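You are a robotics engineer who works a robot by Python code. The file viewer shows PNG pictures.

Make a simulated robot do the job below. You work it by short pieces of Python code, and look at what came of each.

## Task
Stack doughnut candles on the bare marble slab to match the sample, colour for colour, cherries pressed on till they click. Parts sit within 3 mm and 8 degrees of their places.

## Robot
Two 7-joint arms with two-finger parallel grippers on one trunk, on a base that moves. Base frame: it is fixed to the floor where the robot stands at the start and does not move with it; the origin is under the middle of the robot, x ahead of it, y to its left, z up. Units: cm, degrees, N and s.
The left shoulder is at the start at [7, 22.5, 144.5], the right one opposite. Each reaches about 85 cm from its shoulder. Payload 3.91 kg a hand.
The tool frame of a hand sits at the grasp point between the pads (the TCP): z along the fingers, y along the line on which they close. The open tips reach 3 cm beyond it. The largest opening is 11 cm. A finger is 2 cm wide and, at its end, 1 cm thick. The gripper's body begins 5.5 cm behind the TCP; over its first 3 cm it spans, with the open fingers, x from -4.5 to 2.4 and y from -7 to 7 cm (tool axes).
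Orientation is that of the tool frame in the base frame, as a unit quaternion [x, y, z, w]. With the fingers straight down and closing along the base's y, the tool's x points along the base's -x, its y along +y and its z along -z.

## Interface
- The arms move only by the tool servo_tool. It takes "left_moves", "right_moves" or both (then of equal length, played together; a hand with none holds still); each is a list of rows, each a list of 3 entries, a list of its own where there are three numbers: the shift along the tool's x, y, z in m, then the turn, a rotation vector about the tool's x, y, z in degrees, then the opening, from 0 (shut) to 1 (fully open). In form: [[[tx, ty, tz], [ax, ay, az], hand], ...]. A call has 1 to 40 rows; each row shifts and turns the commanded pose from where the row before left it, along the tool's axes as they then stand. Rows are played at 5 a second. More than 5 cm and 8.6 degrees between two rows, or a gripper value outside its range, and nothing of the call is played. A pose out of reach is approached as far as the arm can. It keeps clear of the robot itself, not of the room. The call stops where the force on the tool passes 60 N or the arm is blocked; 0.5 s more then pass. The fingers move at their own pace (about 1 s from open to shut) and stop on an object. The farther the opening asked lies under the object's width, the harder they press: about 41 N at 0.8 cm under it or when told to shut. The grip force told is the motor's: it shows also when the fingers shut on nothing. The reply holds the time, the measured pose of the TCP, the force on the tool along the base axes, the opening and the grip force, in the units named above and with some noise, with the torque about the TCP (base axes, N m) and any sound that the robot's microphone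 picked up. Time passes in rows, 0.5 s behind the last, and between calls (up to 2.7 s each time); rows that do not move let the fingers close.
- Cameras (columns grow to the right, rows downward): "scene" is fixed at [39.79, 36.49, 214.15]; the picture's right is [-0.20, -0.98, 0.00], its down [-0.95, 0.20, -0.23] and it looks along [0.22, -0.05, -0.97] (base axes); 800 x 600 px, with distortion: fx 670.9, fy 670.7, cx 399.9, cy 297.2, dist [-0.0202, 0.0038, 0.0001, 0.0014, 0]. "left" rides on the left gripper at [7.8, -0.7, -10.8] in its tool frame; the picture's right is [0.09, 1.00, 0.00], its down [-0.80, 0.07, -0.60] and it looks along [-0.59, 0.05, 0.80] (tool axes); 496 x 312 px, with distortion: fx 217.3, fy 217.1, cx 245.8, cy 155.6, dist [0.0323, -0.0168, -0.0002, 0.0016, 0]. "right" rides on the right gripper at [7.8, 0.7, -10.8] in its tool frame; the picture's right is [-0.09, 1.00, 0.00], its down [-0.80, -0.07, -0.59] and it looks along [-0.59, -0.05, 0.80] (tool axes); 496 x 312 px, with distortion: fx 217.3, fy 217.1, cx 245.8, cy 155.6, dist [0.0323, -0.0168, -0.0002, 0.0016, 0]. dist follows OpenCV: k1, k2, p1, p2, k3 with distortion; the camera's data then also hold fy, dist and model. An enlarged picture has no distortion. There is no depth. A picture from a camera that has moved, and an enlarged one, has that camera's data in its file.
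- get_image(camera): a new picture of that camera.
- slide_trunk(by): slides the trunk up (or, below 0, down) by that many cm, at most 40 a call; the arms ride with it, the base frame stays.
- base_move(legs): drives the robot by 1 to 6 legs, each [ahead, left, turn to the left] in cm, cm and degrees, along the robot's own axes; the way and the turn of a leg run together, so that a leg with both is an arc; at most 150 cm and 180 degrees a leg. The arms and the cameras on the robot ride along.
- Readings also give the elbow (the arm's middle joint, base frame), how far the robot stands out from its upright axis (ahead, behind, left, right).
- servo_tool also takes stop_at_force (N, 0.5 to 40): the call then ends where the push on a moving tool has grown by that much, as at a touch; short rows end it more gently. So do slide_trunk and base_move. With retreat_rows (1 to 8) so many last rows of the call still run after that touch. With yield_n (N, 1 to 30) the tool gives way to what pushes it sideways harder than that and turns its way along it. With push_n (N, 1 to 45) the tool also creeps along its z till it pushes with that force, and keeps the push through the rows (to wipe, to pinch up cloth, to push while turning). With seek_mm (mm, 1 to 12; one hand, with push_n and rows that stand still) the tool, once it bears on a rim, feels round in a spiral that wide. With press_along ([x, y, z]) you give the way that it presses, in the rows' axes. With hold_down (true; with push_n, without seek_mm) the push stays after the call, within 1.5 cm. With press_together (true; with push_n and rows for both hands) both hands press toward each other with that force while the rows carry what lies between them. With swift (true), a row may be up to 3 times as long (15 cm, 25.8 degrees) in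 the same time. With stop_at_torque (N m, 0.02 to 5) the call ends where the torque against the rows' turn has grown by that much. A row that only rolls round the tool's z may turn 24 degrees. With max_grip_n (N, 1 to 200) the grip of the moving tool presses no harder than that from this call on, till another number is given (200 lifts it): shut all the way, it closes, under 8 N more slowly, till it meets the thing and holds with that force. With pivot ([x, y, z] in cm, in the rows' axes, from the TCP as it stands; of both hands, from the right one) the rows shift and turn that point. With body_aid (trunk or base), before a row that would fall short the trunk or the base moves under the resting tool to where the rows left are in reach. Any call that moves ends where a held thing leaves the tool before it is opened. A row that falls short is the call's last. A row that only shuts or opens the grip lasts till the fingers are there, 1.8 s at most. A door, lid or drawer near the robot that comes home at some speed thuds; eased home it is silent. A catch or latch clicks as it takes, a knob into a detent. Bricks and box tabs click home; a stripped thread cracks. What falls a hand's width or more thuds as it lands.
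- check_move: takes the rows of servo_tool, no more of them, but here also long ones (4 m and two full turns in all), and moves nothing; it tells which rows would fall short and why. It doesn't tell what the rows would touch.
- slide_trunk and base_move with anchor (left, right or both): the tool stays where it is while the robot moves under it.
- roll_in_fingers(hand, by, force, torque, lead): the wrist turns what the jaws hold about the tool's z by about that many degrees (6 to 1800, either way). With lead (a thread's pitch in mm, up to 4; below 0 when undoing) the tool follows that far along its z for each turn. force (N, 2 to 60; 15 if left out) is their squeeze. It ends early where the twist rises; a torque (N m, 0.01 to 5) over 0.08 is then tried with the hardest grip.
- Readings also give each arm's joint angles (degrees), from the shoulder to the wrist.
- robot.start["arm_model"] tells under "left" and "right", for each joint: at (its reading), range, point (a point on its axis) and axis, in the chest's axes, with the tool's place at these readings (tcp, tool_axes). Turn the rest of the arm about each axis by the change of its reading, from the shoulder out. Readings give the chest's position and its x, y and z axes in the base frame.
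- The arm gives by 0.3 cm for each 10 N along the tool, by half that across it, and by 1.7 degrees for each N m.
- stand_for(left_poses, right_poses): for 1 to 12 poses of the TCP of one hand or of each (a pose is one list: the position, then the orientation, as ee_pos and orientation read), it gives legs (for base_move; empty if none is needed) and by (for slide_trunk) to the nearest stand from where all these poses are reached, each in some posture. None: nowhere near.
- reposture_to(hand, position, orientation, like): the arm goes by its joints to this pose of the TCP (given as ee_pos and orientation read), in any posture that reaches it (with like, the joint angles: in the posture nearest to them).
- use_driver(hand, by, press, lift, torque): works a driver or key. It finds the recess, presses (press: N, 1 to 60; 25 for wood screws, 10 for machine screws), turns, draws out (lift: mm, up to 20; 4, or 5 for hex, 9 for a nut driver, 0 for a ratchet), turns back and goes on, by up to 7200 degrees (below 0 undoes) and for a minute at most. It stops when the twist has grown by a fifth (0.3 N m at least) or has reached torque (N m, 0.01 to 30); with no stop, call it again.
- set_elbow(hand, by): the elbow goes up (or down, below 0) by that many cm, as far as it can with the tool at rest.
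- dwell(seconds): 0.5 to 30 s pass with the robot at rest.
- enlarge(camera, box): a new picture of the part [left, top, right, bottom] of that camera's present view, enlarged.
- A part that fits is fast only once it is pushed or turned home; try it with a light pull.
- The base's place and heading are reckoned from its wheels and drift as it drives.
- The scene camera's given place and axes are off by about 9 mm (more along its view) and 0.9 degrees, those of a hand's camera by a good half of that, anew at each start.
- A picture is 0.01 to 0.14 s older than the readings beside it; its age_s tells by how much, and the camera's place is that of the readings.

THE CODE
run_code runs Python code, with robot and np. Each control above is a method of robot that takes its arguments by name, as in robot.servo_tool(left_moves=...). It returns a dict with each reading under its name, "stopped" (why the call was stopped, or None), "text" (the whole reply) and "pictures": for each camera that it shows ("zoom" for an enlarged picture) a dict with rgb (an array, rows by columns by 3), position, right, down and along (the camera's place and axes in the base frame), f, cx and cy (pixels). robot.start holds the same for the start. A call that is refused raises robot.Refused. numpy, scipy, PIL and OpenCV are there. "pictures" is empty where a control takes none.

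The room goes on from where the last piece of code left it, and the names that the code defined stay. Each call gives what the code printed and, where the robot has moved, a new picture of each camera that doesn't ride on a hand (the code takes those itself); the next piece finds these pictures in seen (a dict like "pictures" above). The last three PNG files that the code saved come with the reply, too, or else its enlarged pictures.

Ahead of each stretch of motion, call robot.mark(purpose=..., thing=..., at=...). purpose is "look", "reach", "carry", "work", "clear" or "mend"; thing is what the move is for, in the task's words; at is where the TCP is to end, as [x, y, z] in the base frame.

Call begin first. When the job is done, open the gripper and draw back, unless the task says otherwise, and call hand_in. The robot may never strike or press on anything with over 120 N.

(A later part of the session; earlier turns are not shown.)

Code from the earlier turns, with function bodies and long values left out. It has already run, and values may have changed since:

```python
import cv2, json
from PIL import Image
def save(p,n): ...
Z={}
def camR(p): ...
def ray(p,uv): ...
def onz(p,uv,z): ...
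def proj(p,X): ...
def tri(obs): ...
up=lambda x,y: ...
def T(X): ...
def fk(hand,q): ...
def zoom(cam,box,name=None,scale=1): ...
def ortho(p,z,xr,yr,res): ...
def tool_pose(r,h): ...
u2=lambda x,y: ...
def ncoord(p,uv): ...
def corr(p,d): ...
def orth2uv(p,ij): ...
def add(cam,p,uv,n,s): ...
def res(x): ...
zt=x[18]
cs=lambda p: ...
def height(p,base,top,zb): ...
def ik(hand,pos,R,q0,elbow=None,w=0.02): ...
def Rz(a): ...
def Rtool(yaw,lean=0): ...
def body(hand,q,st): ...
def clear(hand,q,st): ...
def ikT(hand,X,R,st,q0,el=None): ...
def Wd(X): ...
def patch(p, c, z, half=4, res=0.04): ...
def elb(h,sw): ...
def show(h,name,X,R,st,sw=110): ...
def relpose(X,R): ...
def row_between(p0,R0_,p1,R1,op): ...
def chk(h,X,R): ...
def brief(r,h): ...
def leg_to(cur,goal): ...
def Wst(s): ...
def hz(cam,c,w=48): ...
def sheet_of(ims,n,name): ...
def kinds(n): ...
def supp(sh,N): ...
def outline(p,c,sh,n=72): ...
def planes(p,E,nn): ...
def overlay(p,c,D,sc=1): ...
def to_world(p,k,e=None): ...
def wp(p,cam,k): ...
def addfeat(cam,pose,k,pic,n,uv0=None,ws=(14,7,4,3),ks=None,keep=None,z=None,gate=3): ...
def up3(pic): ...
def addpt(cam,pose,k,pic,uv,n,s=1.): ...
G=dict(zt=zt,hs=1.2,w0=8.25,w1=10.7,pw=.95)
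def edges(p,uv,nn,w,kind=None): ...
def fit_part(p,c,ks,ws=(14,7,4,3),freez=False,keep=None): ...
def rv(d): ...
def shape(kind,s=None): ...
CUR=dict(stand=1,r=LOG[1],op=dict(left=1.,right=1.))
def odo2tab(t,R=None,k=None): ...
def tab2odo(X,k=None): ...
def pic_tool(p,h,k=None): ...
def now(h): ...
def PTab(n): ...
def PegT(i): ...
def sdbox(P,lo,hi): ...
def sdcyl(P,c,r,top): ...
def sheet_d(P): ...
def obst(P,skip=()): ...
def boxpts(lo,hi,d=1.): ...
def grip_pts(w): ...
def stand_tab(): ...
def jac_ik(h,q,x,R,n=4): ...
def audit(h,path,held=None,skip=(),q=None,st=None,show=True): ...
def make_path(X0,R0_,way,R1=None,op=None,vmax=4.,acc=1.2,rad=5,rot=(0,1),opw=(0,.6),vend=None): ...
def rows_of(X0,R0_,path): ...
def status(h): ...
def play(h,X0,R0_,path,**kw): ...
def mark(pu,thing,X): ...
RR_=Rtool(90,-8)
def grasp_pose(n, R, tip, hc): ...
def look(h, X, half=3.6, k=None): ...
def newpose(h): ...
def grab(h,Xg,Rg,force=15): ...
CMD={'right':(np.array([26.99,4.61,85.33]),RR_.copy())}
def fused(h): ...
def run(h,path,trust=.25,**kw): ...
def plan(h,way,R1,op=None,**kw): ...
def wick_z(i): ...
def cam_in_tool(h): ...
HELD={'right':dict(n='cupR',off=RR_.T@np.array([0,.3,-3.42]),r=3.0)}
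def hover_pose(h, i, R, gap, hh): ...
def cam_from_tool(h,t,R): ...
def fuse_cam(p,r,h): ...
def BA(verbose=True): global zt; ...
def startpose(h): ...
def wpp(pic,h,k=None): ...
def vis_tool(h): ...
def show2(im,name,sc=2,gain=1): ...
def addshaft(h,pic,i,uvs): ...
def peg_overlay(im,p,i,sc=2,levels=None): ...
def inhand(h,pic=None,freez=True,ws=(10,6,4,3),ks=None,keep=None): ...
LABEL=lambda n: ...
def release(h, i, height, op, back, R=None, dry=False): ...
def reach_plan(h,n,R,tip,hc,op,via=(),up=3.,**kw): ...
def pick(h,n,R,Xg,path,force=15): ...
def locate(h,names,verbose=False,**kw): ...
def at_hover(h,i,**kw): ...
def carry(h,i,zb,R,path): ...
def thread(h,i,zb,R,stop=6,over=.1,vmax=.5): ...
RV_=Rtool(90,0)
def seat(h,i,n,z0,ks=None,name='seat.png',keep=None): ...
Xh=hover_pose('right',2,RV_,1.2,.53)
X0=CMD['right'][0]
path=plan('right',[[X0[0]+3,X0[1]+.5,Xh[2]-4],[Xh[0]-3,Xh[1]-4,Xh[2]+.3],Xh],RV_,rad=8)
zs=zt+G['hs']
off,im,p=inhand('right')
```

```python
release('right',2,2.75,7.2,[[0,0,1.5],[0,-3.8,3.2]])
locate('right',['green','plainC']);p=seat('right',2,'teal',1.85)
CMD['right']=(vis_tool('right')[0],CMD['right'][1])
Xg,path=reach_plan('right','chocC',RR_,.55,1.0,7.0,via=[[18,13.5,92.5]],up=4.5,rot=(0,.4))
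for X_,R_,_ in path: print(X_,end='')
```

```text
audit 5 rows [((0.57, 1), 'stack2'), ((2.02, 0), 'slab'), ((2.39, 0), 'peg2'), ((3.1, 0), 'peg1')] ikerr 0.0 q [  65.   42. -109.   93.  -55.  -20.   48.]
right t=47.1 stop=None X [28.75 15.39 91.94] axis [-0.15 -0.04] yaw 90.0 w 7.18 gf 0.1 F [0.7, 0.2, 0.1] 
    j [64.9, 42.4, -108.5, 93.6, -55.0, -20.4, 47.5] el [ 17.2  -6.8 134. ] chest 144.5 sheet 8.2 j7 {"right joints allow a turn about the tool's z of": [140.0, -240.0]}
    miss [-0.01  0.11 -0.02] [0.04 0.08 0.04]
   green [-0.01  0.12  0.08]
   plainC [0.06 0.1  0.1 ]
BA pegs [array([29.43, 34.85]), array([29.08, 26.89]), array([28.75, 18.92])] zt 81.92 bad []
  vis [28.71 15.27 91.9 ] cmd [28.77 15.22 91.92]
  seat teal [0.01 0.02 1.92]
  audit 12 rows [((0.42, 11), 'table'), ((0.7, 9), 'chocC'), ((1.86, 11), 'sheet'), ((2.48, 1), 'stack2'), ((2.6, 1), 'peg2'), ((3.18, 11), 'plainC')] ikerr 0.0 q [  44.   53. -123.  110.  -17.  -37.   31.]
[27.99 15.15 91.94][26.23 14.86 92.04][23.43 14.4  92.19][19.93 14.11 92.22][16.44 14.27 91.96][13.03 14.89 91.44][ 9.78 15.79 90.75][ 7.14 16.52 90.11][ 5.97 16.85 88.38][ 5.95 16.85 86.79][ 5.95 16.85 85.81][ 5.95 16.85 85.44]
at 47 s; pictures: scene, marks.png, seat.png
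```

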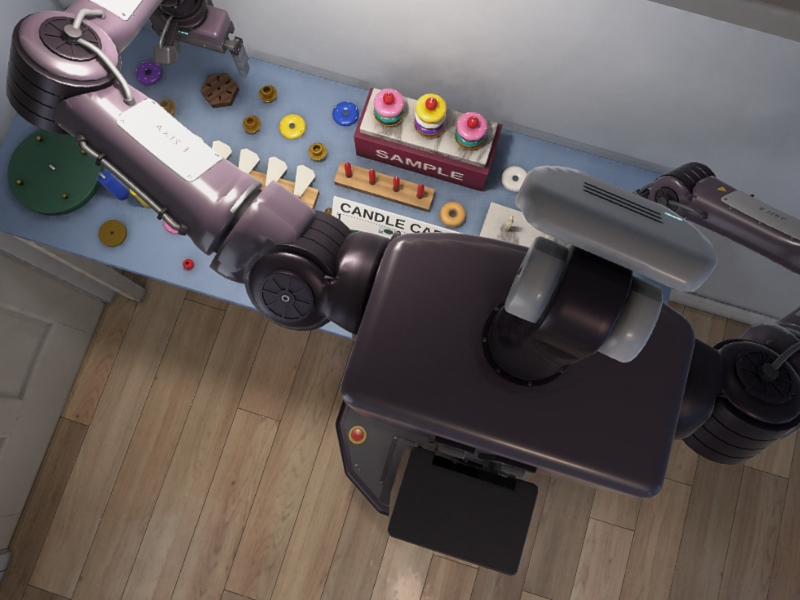

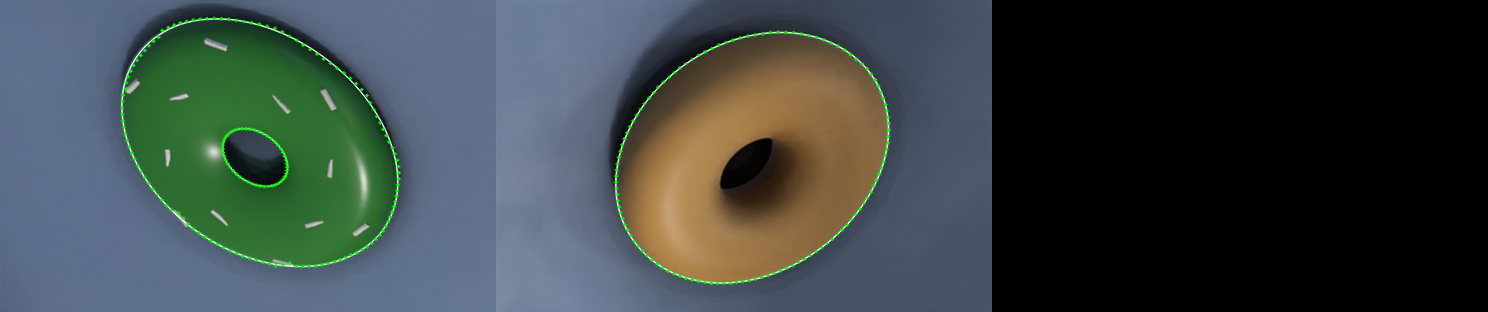

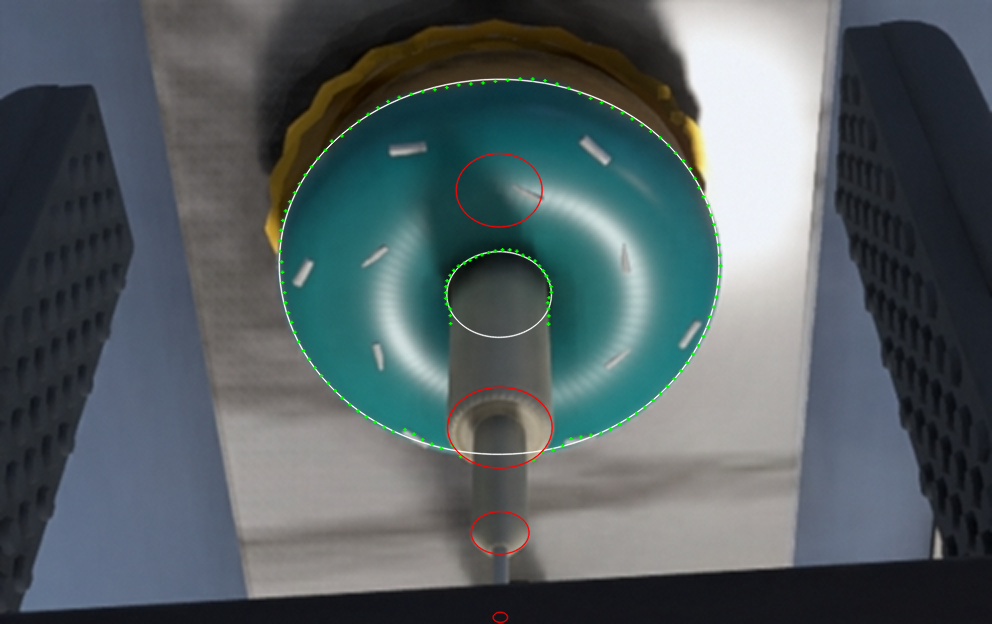

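```python
pick('right','chocC',RR_,Xg,path)
Xh=hover_pose('right',2,RR_,1.2,1.0);X0=CMD['right'][0]
path=plan('right',[[X0[0]+1.5,X0[1]-2,X0[2]+6],[Xh[0]-6,13.5,Xh[2]+.3],Xh],RR_,rad=7)
audit('right',path,held=(HELD['right']['off'],2.6))
# sample heights from the scene pictures taken at the start
def sample_fit(key,v,levels):
    p=cs(Z[key]);zb=zt+9+1.9;c=Wd([41.9,v,zb]);cy=proj(p,c+[0,0,.9])[1]
    c,D,f=fit_part(p,c,['cup'],ws=(20,12,8),keep=lambda E:E[:,1]>cy);im=overlay(p,c,D);out=[T(c)]
    for z0,full in levels:
        cc=c+[0,0,z0];cy=proj(p,cc)[1]
        c2,D,f=fit_part(p,cc,['icing'],ws=(12,8,5),keep=None if full else (lambda E:E[:,1]>cy))
        d=c2-p['position'];s=((c-p['position'])[:2]@d[:2])/(d[:2]@d[:2]);out.append(round(p['position'][2]+s*d[2]-zb,2))
        uv,_=outline(p,c2,shape('icing'));cv2.polylines(im,[uv.round().astype(np.int32)],True,(0,0,0),1)
    print(key,out);return im[:,150:650]
Image.fromarray(np.hstack([sample_fit('s1',62.85,[(1.9,0),(4.35,1)]),sample_fit('s2',54.9,[(1.9,0),(4.35,0),(6.8,1)]),sample_fit('s3',46.9,[(1.9,0),(4.35,1)])])).save('sfit.png')
```

```text
right t=52.1 stop=None X [ 5.97 16.74 85.35] axis [-0.08  7.81] yaw 90.0 w 5.12 gf 12.5 F [0.5, 0.4, 0.7] 
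    j [43.5, 54.0, -122.2, 110.0, -16.4, -37.5, 30.6] el [  8.7 -10.8 130.1] chest 144.4 sheet 3.9 palm {"right joints allow a turn about the tool's z of": [160.0, -210.0]}
    miss [ 0.05 -0.08 -0.09] [-0.18  0.01 -0.02]
  in hand chocC off [ 0.01  0.57 -3.53] was [-0.    0.34 -3.52] res 0.31
  audit 10 rows [((1.17, 0), 'table'), ((1.23, 8), 'part-peg2'), ((2.14, 0), 'sheet'), ((2.63, 7), 'peg2'), ((2.86, 0), 'part-prop'), ((3.27, 0), 'part-sheet')] ikerr 0.0 q [  68.   49. -105.  102.  -55.  -15.   47.]
s1 [array([41.83, 62.91, 92.82]), np.float64(1.78), np.float64(4.29)]
s2 [array([41.81, 54.92, 92.82]), np.float64(1.79), np.float64(4.22), np.float64(6.71)]
s3 [array([41.81, 46.93, 92.82]), np.float64(1.8), np.float64(4.28)]
at 52 s; pictures: scene, held.png, sfit.png
```

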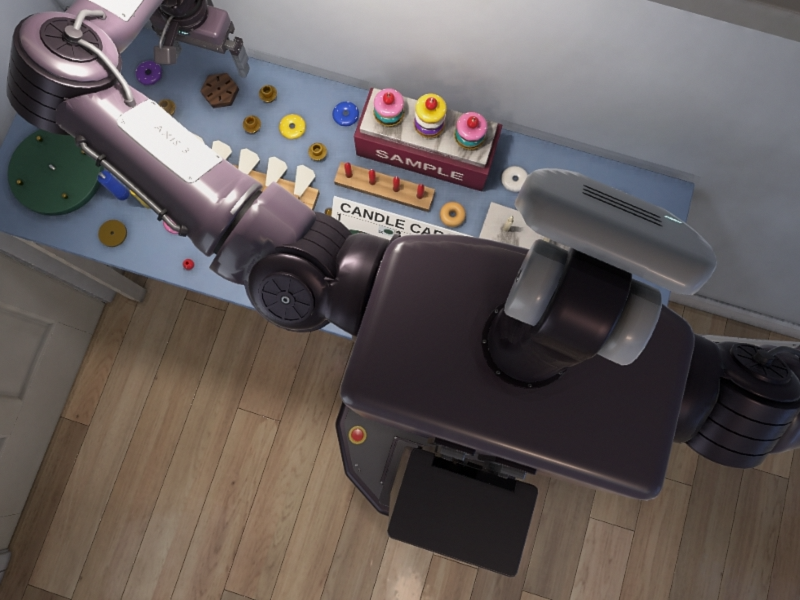

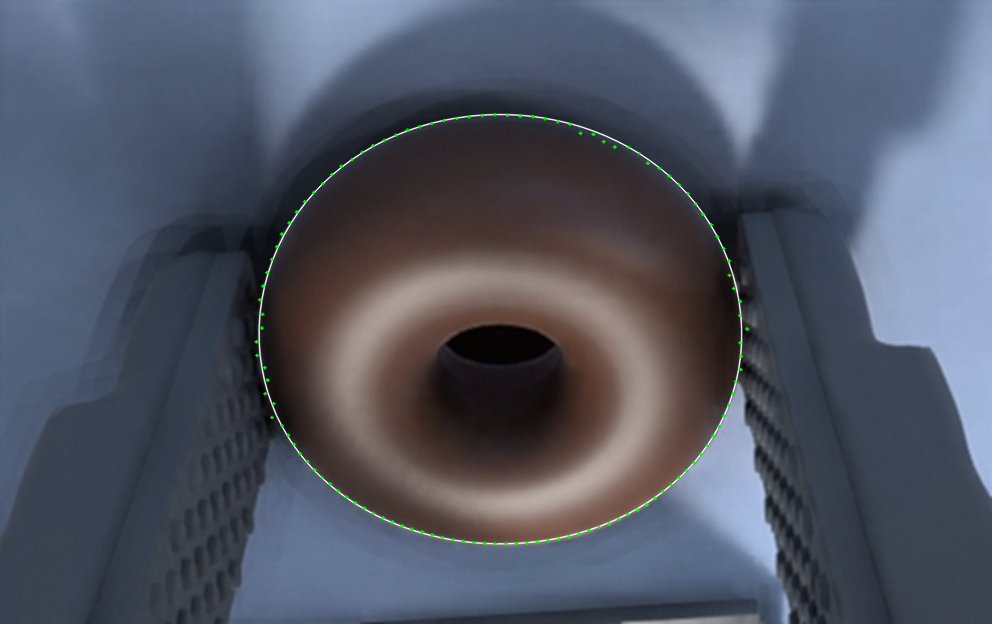

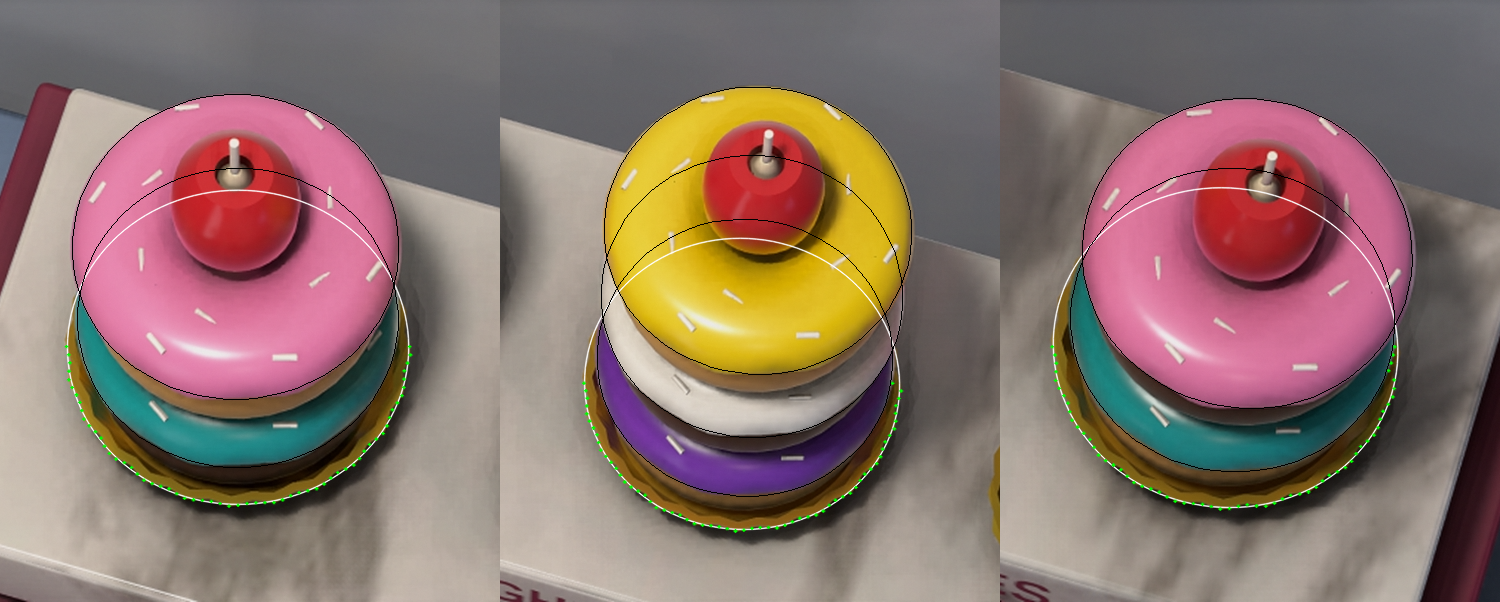

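```python
carry('right',2,zs+2.75,RR_,path)
locate('right',['green','cupM','plainC']);p=at_hover('right',2)
```

```text
right t=54.6 stop=None X [28.66 16.5  96.55] axis [-0.06  7.81] yaw 89.8 w 5.12 gf 12.2 F [-0.6, -0.2, -0.7] 
    j [68.1, 49.7, -105.5, 102.1, -54.5, -15.1, 46.9] el [ 15.5  -9.3 136. ] chest 144.4 sheet 6.8 palm {"right joints allow a turn about the tool's z of": [130.0, -230.0]}
    miss [ 0.07 -0.04  0.02] [-0.2   0.09 -0.1 ]
   green [0.02 0.03 0.1 ]
   cupM [0.04 0.02 0.1 ]
   plainC [0.08 0.05 0.11]
BA pegs [array([29.43, 34.85]), array([29.08, 26.89]), array([28.75, 18.92])] zt 81.92 bad []
  vis [28.61 16.46 96.51] cmd [28.59 16.53 96.56]
  in hand chocC off [ 0.01  0.62 -3.57] was [ 0.    0.57 -3.53] res 0.18
at 55 s; pictures: scene, marks.png, held.png
```

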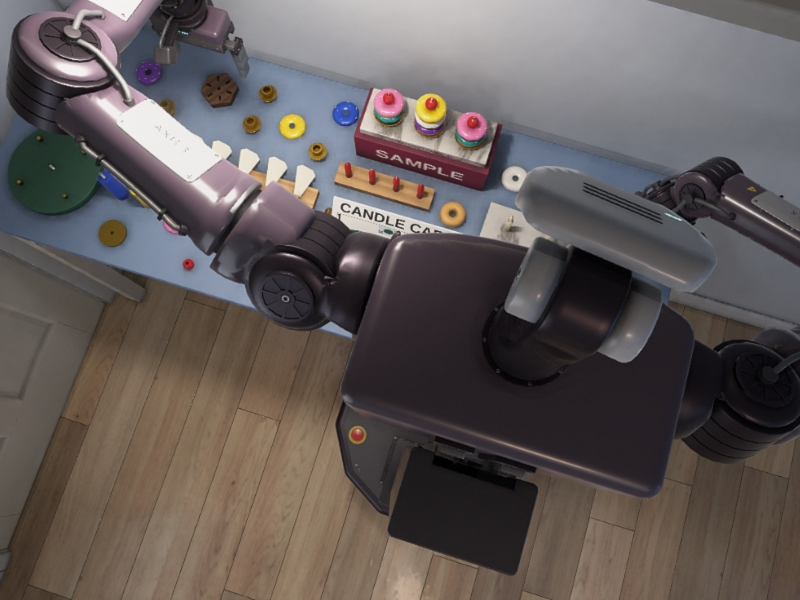

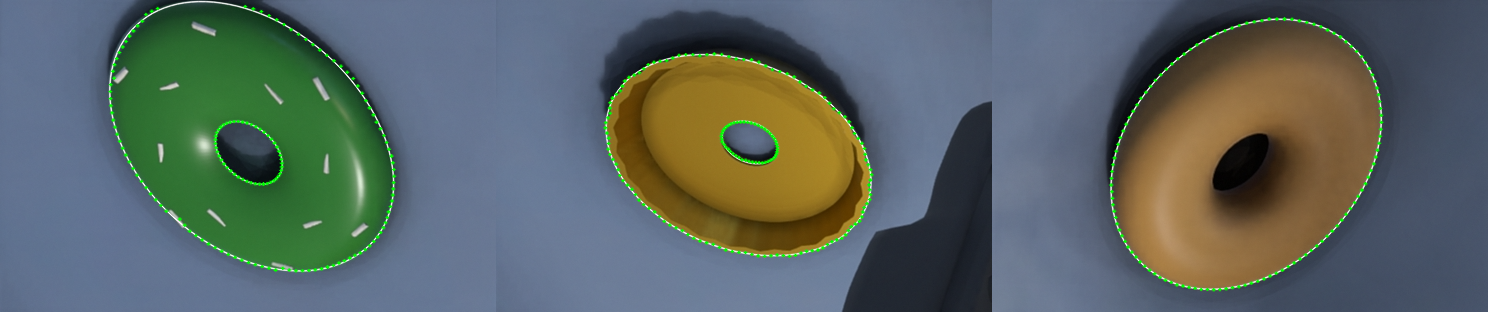

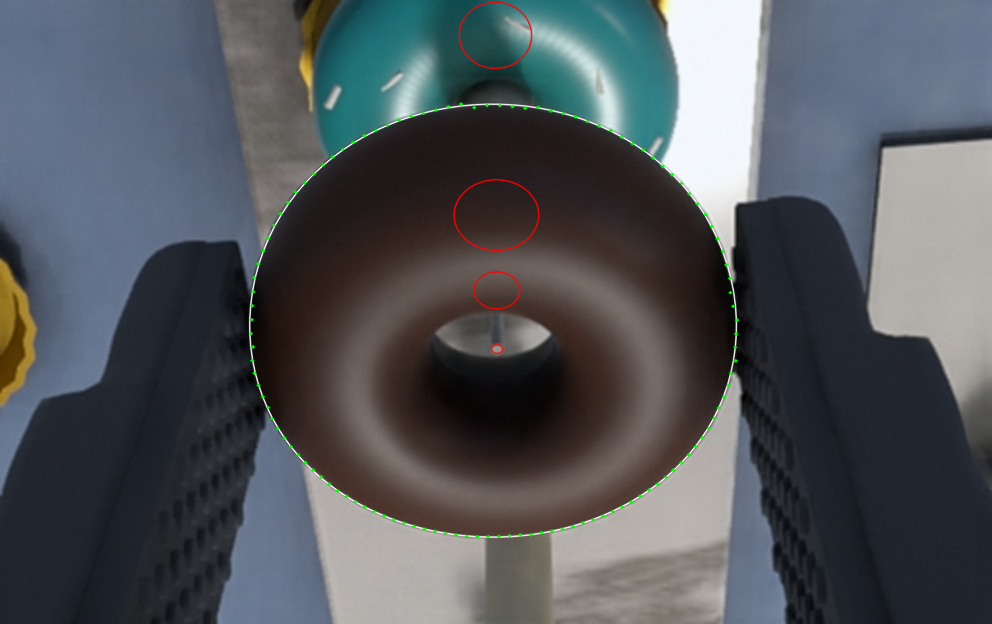

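```python
HELD['right']['off']=RR_.T@np.array([.01,.59,-3.54])
r=thread('right',2,zs+2.8,RR_,stop=None,over=0,vmax=1.2)
assert abs(r['right_force'][2])<9 and not r['stopped']
release('right',2,4.8,7.6,[[0,0,5.6]])
Xg,path=reach_plan('right','cupM',RR_,.5,.8,7.6,via=[CMD['right'][0]+[6,1.5,.3]],up=4)
for X_,R_,_ in path: print(X_,end='')
```

```text
audit 9 rows [((0.48, 8), 'stack2'), ((2.2, 8), 'peg2'), ((3.39, 8), 'slab')] ikerr 0.0 q [  62.   41. -108.   91.  -47.  -15.   43.]
right t=56.7 stop=None X [28.79 18.28 90.49] axis [0.17 8.4 ] yaw 89.9 w 5.12 gf 12.6 F [1.4, 1.7, 0.8] 
    j [61.2, 42.7, -106.7, 91.8, -46.9, -16.0, 42.6] el [ 16.5  -6.4 133. ] chest 144.4 sheet 7.6 j6 {"right joints allow a turn about the tool's z of": [270.0, -230.0]}
    miss [ 0.05 -0.02  0.25] [ 0.43 -0.15 -0.13]
  bottom at [28.76 18.92  2.86] wanted 2.799999999999997
  audit 6 rows [((0.8, 1), 'stack2'), ((3.2, 2), 'peg2'), ((3.45, 0), 'slab')] ikerr 0.0 q [  66.   46. -104.  100.  -55.  -16.   48.]
right t=58.7 stop=None X [28.76 18.18 95.98] axis [0.19 8.24] yaw 89.9 w 7.6 gf 0.0 F [-0.1, 0.8, -0.2] 
    j [67.1, 47.2, -105.1, 101.2, -54.0, -15.8, 48.1] el [ 16.2  -8.2 135.5] chest 144.4 sheet 5.9 palm {"right joints allow a turn about the tool's z of": [130.0, -240.0]}
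    miss [ 0.02 -0.12  0.15] [ 0.19 -0.1  -0.11]
  audit 10 rows [((0.37, 9), 'table'), ((0.48, 2), 'peg2'), ((0.8, 8), 'cupM'), ((1.75, 9), 'slab'), ((2.34, 3), 'stack2'), ((3.29, 9), 'arm-wall')] ikerr 0.0 q [  60.   12. -108.   43.  -48.    2.   34.]
[29.45 18.47 95.92][31.12 18.93 95.88][33.69 19.78 95.41][36.55 21.02 94.07][38.81 22.35 92.01][40.52 23.42 90.17][41.28 23.9  88.25][41.34 23.94 86.71][41.34 23.94 85.75][41.34 23.94 85.4 ]
at 59 s; pictures: scene, seat.png
```

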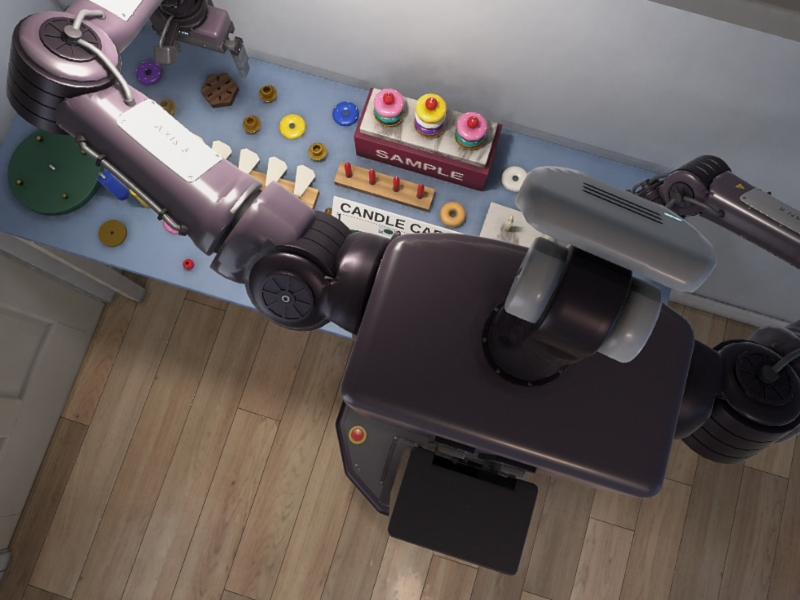

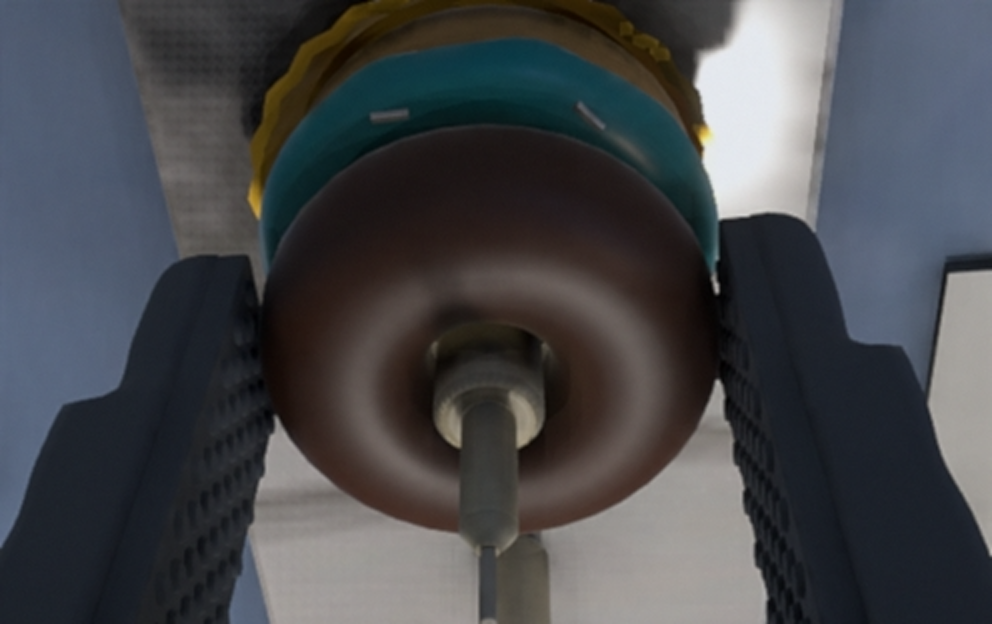

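```python
locate('right',['green','cupM','plainC']);p=seat('right',2,'choc',2.75)
CMD['right']=(vis_tool('right')[0],CMD['right'][1])
Xg,path=reach_plan('right','cupM',RR_,.45,.8,7.6,via=[CMD['right'][0]+[7.5,1.5,1.2]],up=4)
pick('right','cupM',RR_,Xg,path)
Xh=hover_pose('right',1,RR_,1.2,.16);X0=CMD['right'][0]
path=plan('right',[[X0[0]-2,X0[1]+.2,Xh[2]+.5],Xh],RR_,rad=7)
audit('right',path,held=(HELD['right']['off'],3))
```

```text
green [ 0.05 -0.01  0.04]
   cupM [ 0.06 -0.01  0.02]
   plainC [0.09 0.   0.04]
BA pegs [array([29.43, 34.85]), array([29.08, 26.89]), array([28.75, 18.92])] zt 81.93 bad []
  vis [28.7  18.17 95.98] cmd [28.75 18.29 95.89]
  seat choc [-0.   -0.02  2.73]
  audit 10 rows [((0.32, 9), 'table'), ((0.8, 8), 'cupM'), ((1.38, 2), 'peg2'), ((1.75, 9), 'slab'), ((3.29, 9), 'arm-wall'), ((3.37, 4), 'stack2')] ikerr 0.0 q [  60.   11. -108.   43.  -48.    2.   34.]
right t=63.4 stop=None X [41.44 24.06 85.26] axis [0.3  8.04] yaw 90.0 w 5.74 gf 12.3 F [-0.3, -0.8, 0.4] 
    j [59.8, 12.6, -107.1, 44.7, -47.9, 1.3, 34.4] el [ 21.6   7.9 128.8] chest 144.5 sheet 14.9 fore {"right joints allow a turn about the tool's z of": [250.0, -240.0]}
    miss [ 0.07  0.1  -0.08] [ 0.01 -0.3   0.02]
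  in hand cupM off [ 0.03  0.23 -3.3 ] was [ 0.02  0.37 -3.42] res 0.71
  audit 9 rows [((1.07, 0), 'table'), ((1.32, 6), 'part-peg1'), ((1.83, 6), 'peg1'), ((2.6, 0), 'slab'), ((3.42, 0), 'arm-wall')] ikerr 0.0 q [  68.   36. -101.  100.  -62.  -18.   59.]
at 63 s; pictures: scene, marks.png, seat.png, held.png
```

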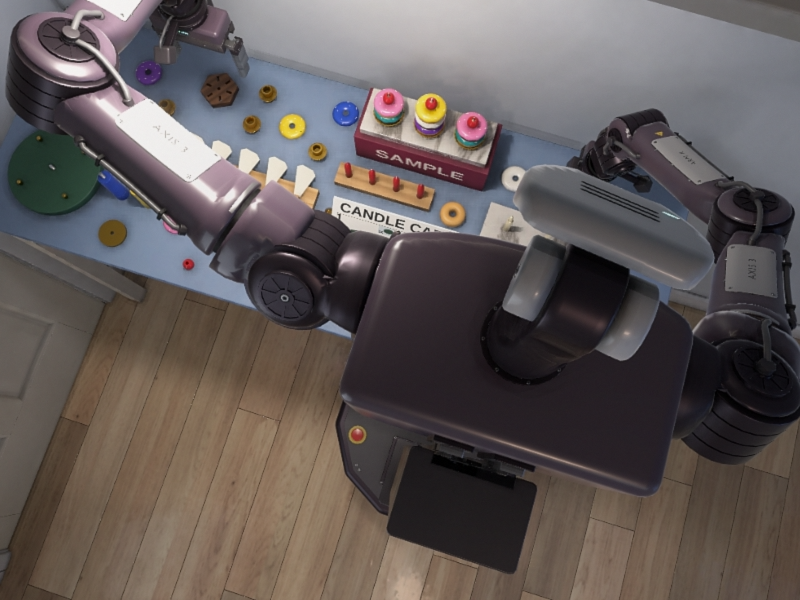

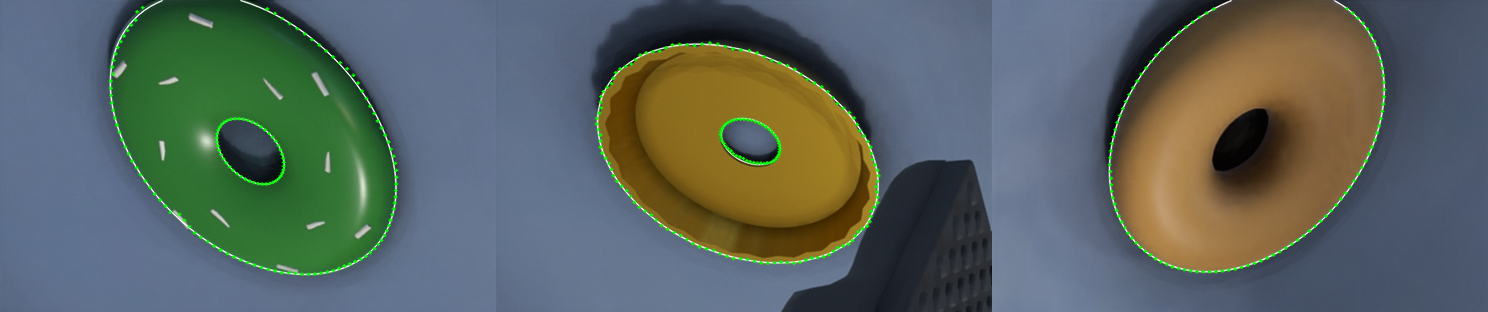

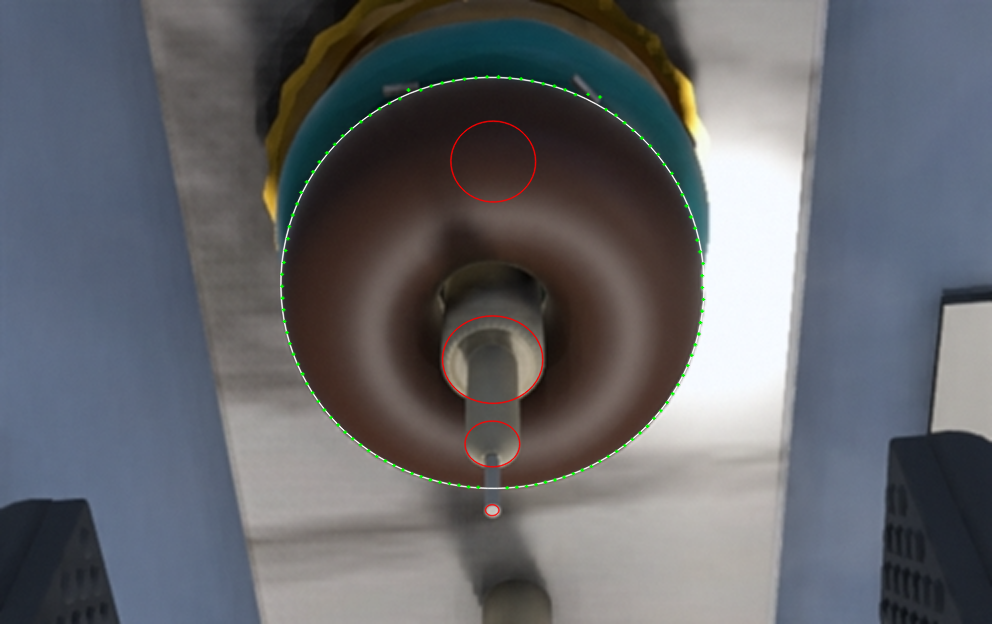

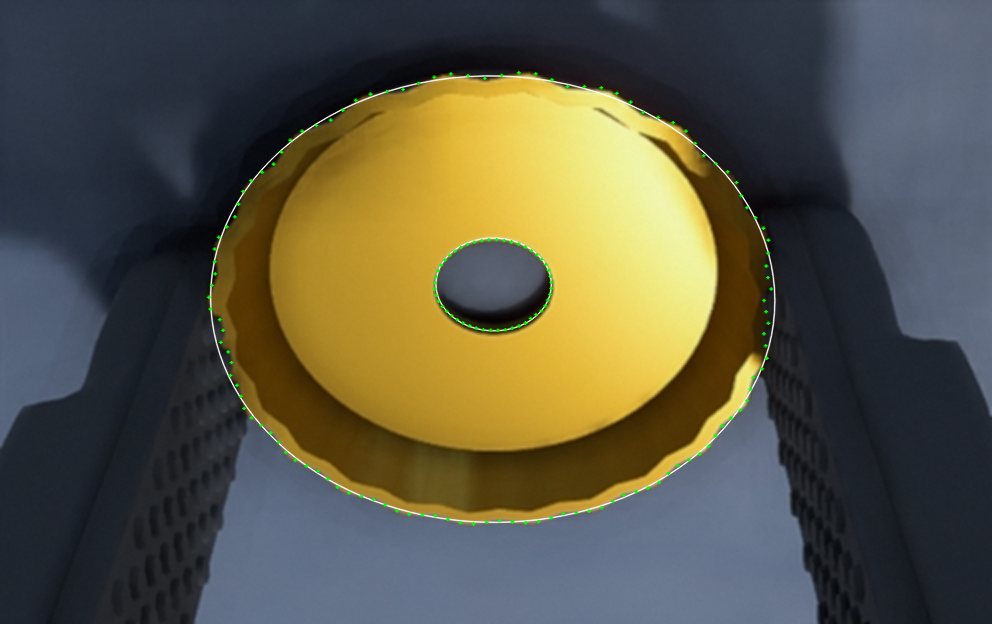

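```python
carry('right',1,zs+1.7,RR_,path)
g=robot.get_image(camera='right')['pictures']['right'];Image.fromarray(up3(g)['rgb']).save('right.png')
locate('right',['white']);pA=look('right',np.r_[PegT(1),wick_z(1)],3.3);p=at_hover('right',1,pic=pA)
pB=look('right',np.r_[PegT(2),wick_z(2)-2],3);Image.fromarray(peg_overlay(cv2.resize(pB['rgb'],None,fx=2,fy=2),wpp(pB,'right'),2)).save('B.png')
```

```text
right t=65.7 stop=None X [28.96 25.7  98.77] axis [-0.25  7.72] yaw 90.0 w 5.74 gf 12.4 F [0.5, 1.1, 0.1] 
    j [69.4, 35.8, -102.3, 101.1, -61.5, -17.1, 60.4] el [ 19.9  -3.6 135. ] chest 144.3 sheet 3.2 palm {"right joints allow a turn about the tool's z of": [120.0, -250.0]}
    miss [ 0.04  0.03 -0.08] [-0.19  0.27 -0.01]
   white [-0.13 -0.08  0.23]
BA pegs [array([29.43, 34.85]), array([29.08, 26.89]), array([28.75, 18.92])] zt 81.93 bad []
  vis [29.01 25.66 98.7 ] cmd [28.98 25.65 98.77]
  in hand cupM off [-0.01  0.25 -3.33] was [-0.    0.22 -3.3 ] res 1.04
at 66 s; pictures: scene, marks.png, held.png, B.png
```

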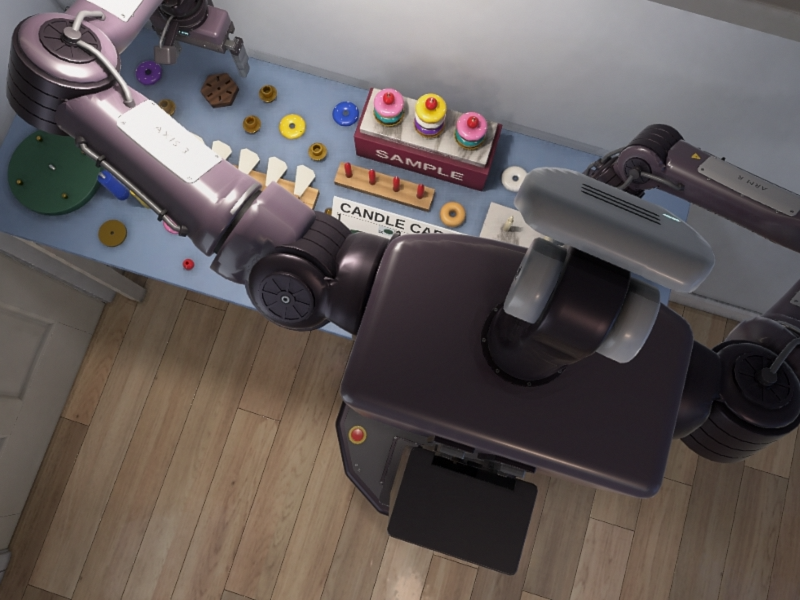

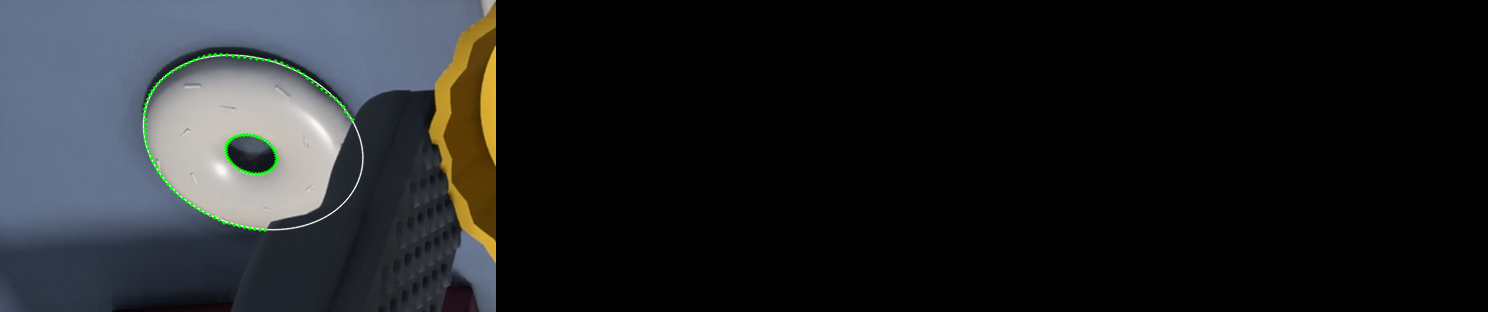

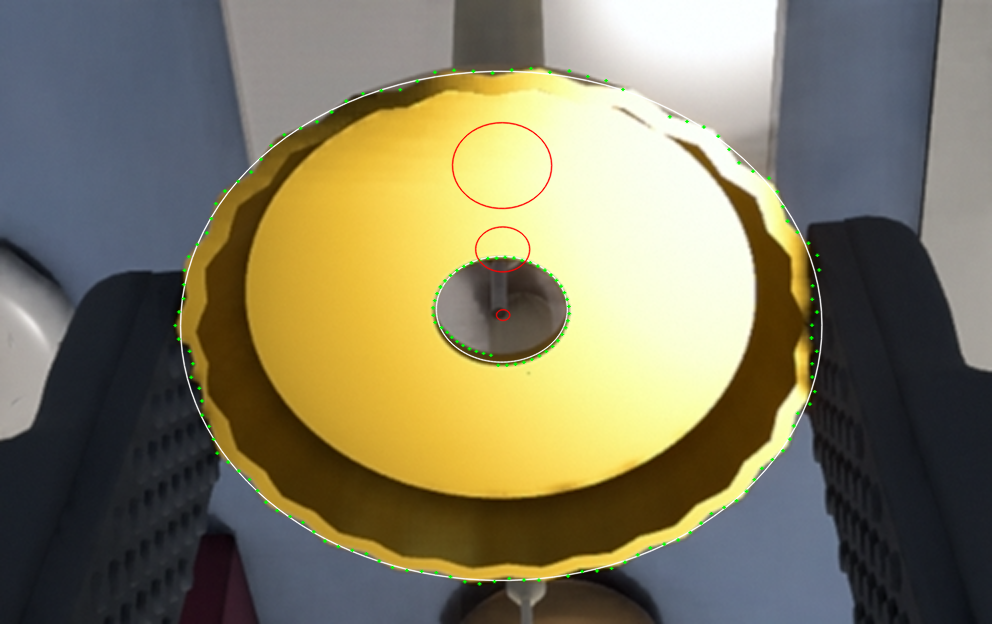

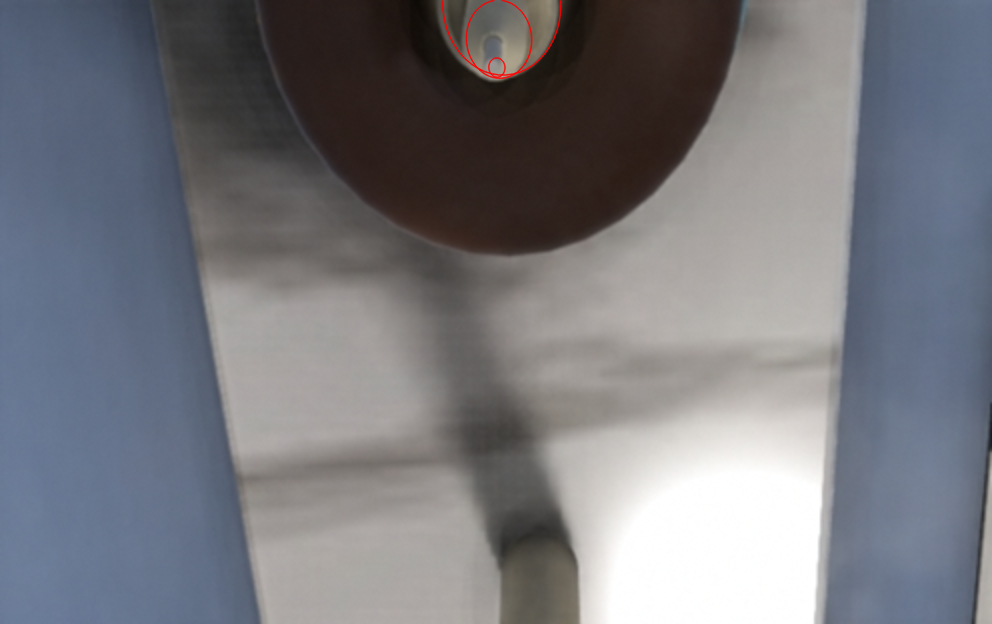

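```python
k=CUR['poseright']
addpt('right',k,1,pA,u2(499.5,314),'wick1',.8);addpt('right',k,1,pB,u2(493,66),'wick2',1.);addpt('right',k,1,pB,u2(538.5,565),'base1',1.5)
addshaft('right',pB,1,[(501,605),(579,605)]);addshaft('right',pA,1,[(454,40),(543,40)])
BA(False);print(G,vis_tool('right')[0])
p=at_hover('right',1,pic=pA)
pC=look('right',np.r_[PegT(0),wick_z(0)],2);Image.fromarray(peg_overlay(cv2.resize(pC['rgb'],None,fx=2,fy=2),wpp(pC,'right'),0)).save('B.png')
```

```text
BA pegs [array([29.44, 34.85]), array([29.09, 26.89]), array([28.75, 18.91])] zt 81.92 bad []
{'zt': 81.92310083850315, 'hs': 1.9181838945077752, 'w0': 7.996182831933804, 'w1': 10.447556957968589, 'pw': 0.948138137758459, 'pr': 0.583793561379822} [28.99 25.66 98.71]
  in hand cupM off [-0.    0.25 -3.33] was [-0.    0.25 -3.33] res 1.04
at 66 s; pictures: held.png, B.png
```

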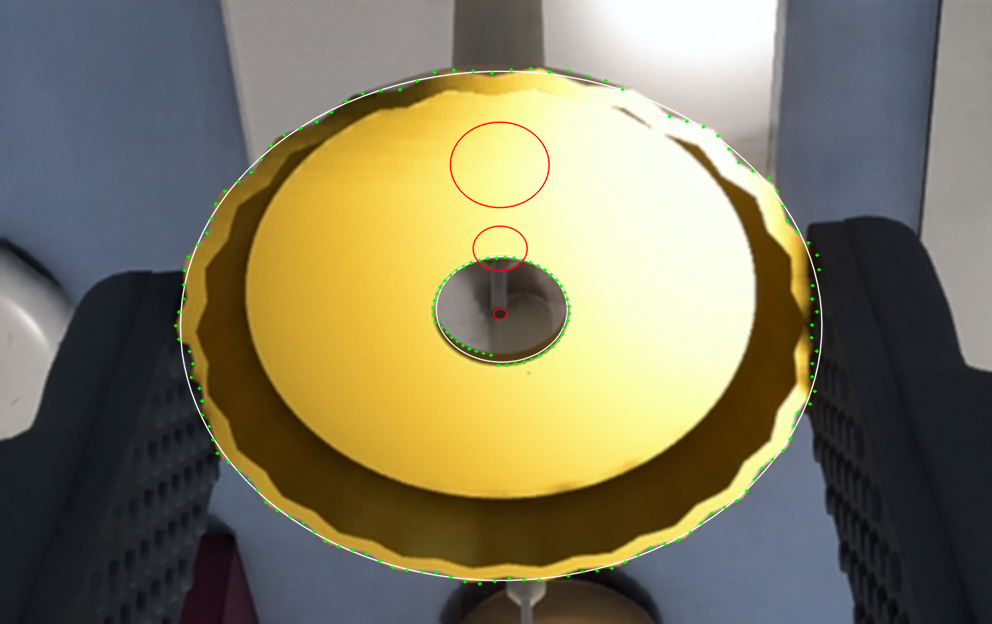

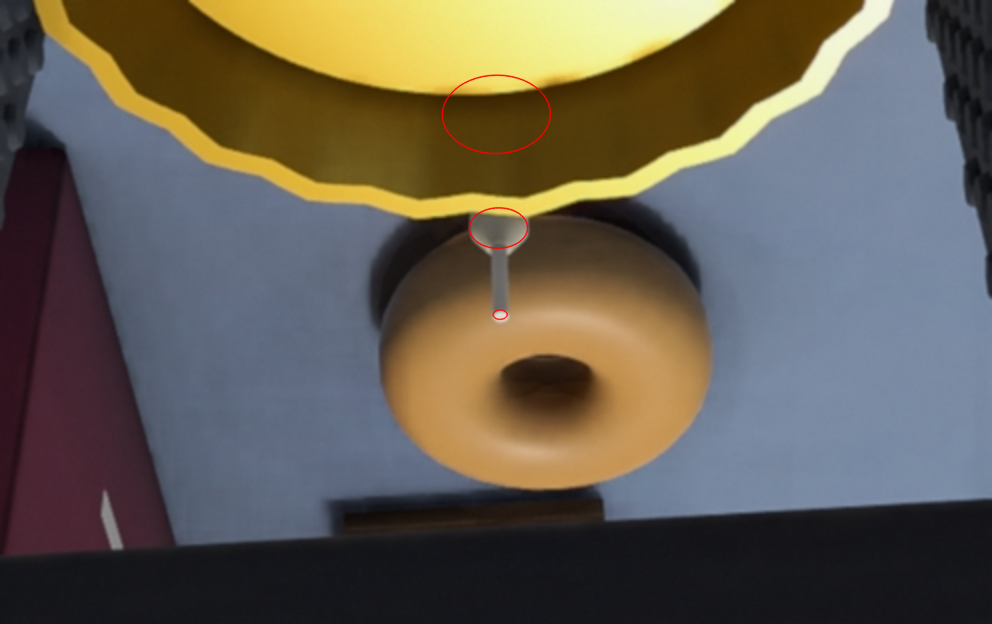

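```python
addpt('right',k,1,pC,u2(500.5,316),'wick0',1.);im,c=addfeat('right',k,1,pC,'plainB',None,ws=(8,5,3));BA(False);zs=zt+G['hs']
def palm_limit(h,i,R,gap=.25):
    o=R@HELD[h]['off'];z=R[:,2];d=(-5.5-o[:2]@z[:2])/z[2];return wick_z(i)+gap-d+o[2]
zb=palm_limit('right',1,RR_);print(zb-zs)
r=thread('right',1,zb,RR_,stop=5,over=0)
```

```text
BA pegs [array([29.43, 34.85]), array([29.09, 26.89]), array([28.75, 18.91])] zt 81.92 bad []
1.7684867821905357
  audit 22 rows [((0.31, 21), 'peg1'), ((2.14, 21), 'slab')] ikerr 0.0 q [  60.   27. -107.   84.  -49.  -18.   51.]
right t=70.5 stop=None X [29.15 26.62 88.87] axis [-0.33  7.75] yaw 90.0 w 5.74 gf 11.9 F [0.5, 0.8, 0.2] 
    j [59.8, 28.3, -106.1, 84.5, -49.7, -18.3, 50.2] el [ 19.5  -0.2 130.4] chest 144.3 sheet 4.7 j6 {"right joints allow a turn about the tool's z of": [260.0, -250.0]}
    miss [ 0.05  0.02 -0.02] [-0.17  0.3   0.07]
  bottom at [29.11 26.89  1.76] wanted 1.7684867821905357
at 70 s; pictures: scene, seat.png
```

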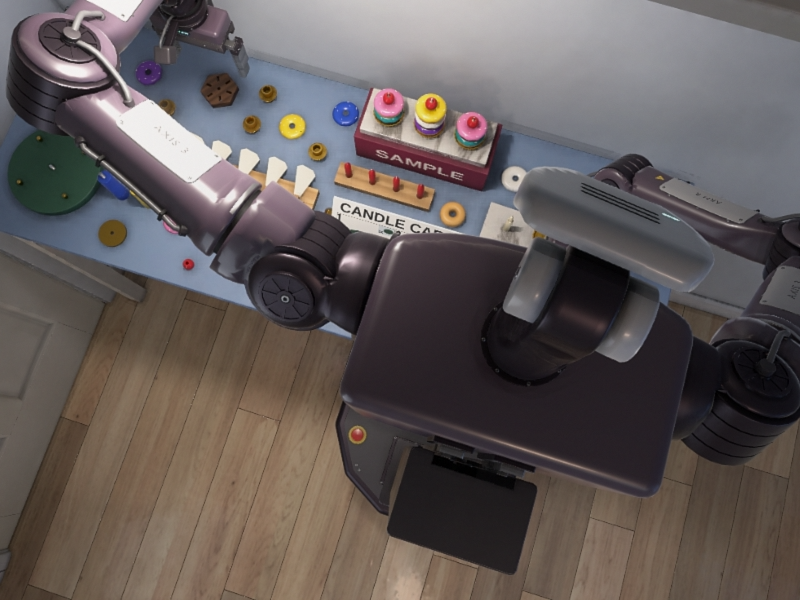

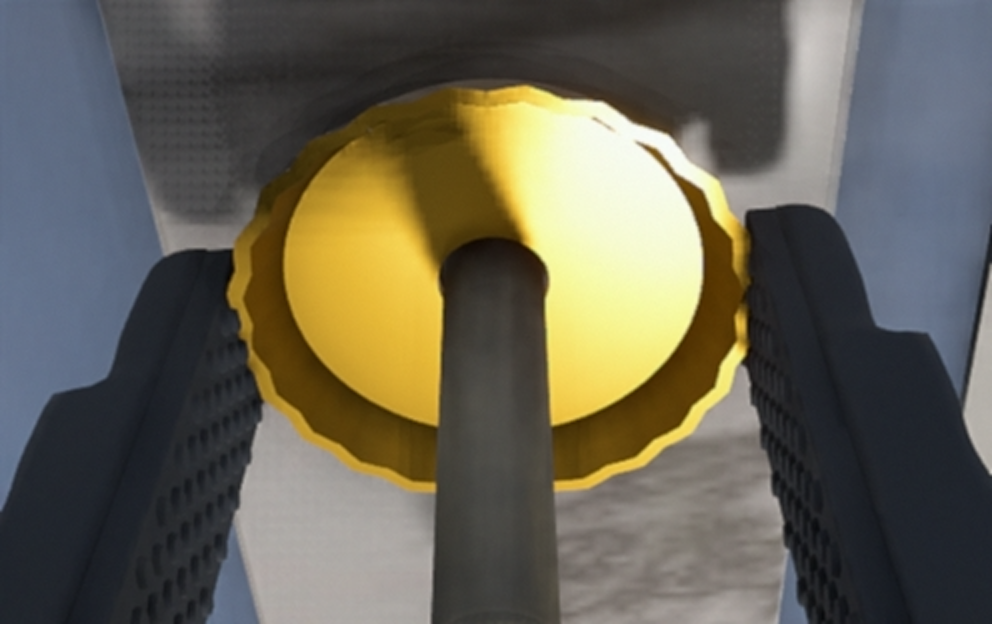

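```python
release('right',1,1.0,7.4,[[0,0,3],[0,-3,6.6]])
startpose('right');p=seat('right',1,'cup',0)
Xg,path=reach_plan('right','plainC',RR_,.62,1.0,7.0,via=[[28,15.3,95.5]],up=4.5)
for X_,R_,_ in path: print(X_,end='')
```

```text
audit 6 rows [((0.3, 0), 'peg1'), ((1.26, 0), 'stack1'), ((2.13, 0), 'slab')] ikerr 0.0 q [  66.   37. -103.   97.  -57.  -17.   54.]
right t=72.5 stop=None X [29.15 23.66 95.68] axis [0.16 7.91] yaw 90.0 w 7.47 gf 0.1 F [-0.6, 0.3, 0.5] 
    j [66.3, 37.8, -104.0, 97.8, -56.3, -17.9, 54.2] el [ 18.8  -4.4 134.1] chest 144.5 sheet 4.4 palm {"right joints allow a turn about the tool's z of": [130.0, -240.0]}
    miss [0.03 0.03 0.07] [-0.07 -0.27  0.01]
  seat cup [ 0.02 -0.01  0.16]
  audit 10 rows [((0.49, 9), 'table'), ((0.7, 7), 'plainC'), ((1.04, 4), 'stack2'), ((1.74, 3), 'peg2'), ((2.31, 9), 'slab')] ikerr 0.0 q [  52.   51. -115.  100.  -31.  -25.   36.]
[28.99 22.81 95.55][28.72 20.8  95.53][27.67 17.81 95.19][24.79 15.55 93.9 ][21.32 15.21 92.2 ][18.46 15.17 90.77][17.   15.14 88.84][16.91 15.14 87.04][16.91 15.14 85.93][16.91 15.14 85.51]
at 73 s; pictures: scene, seat.png
```

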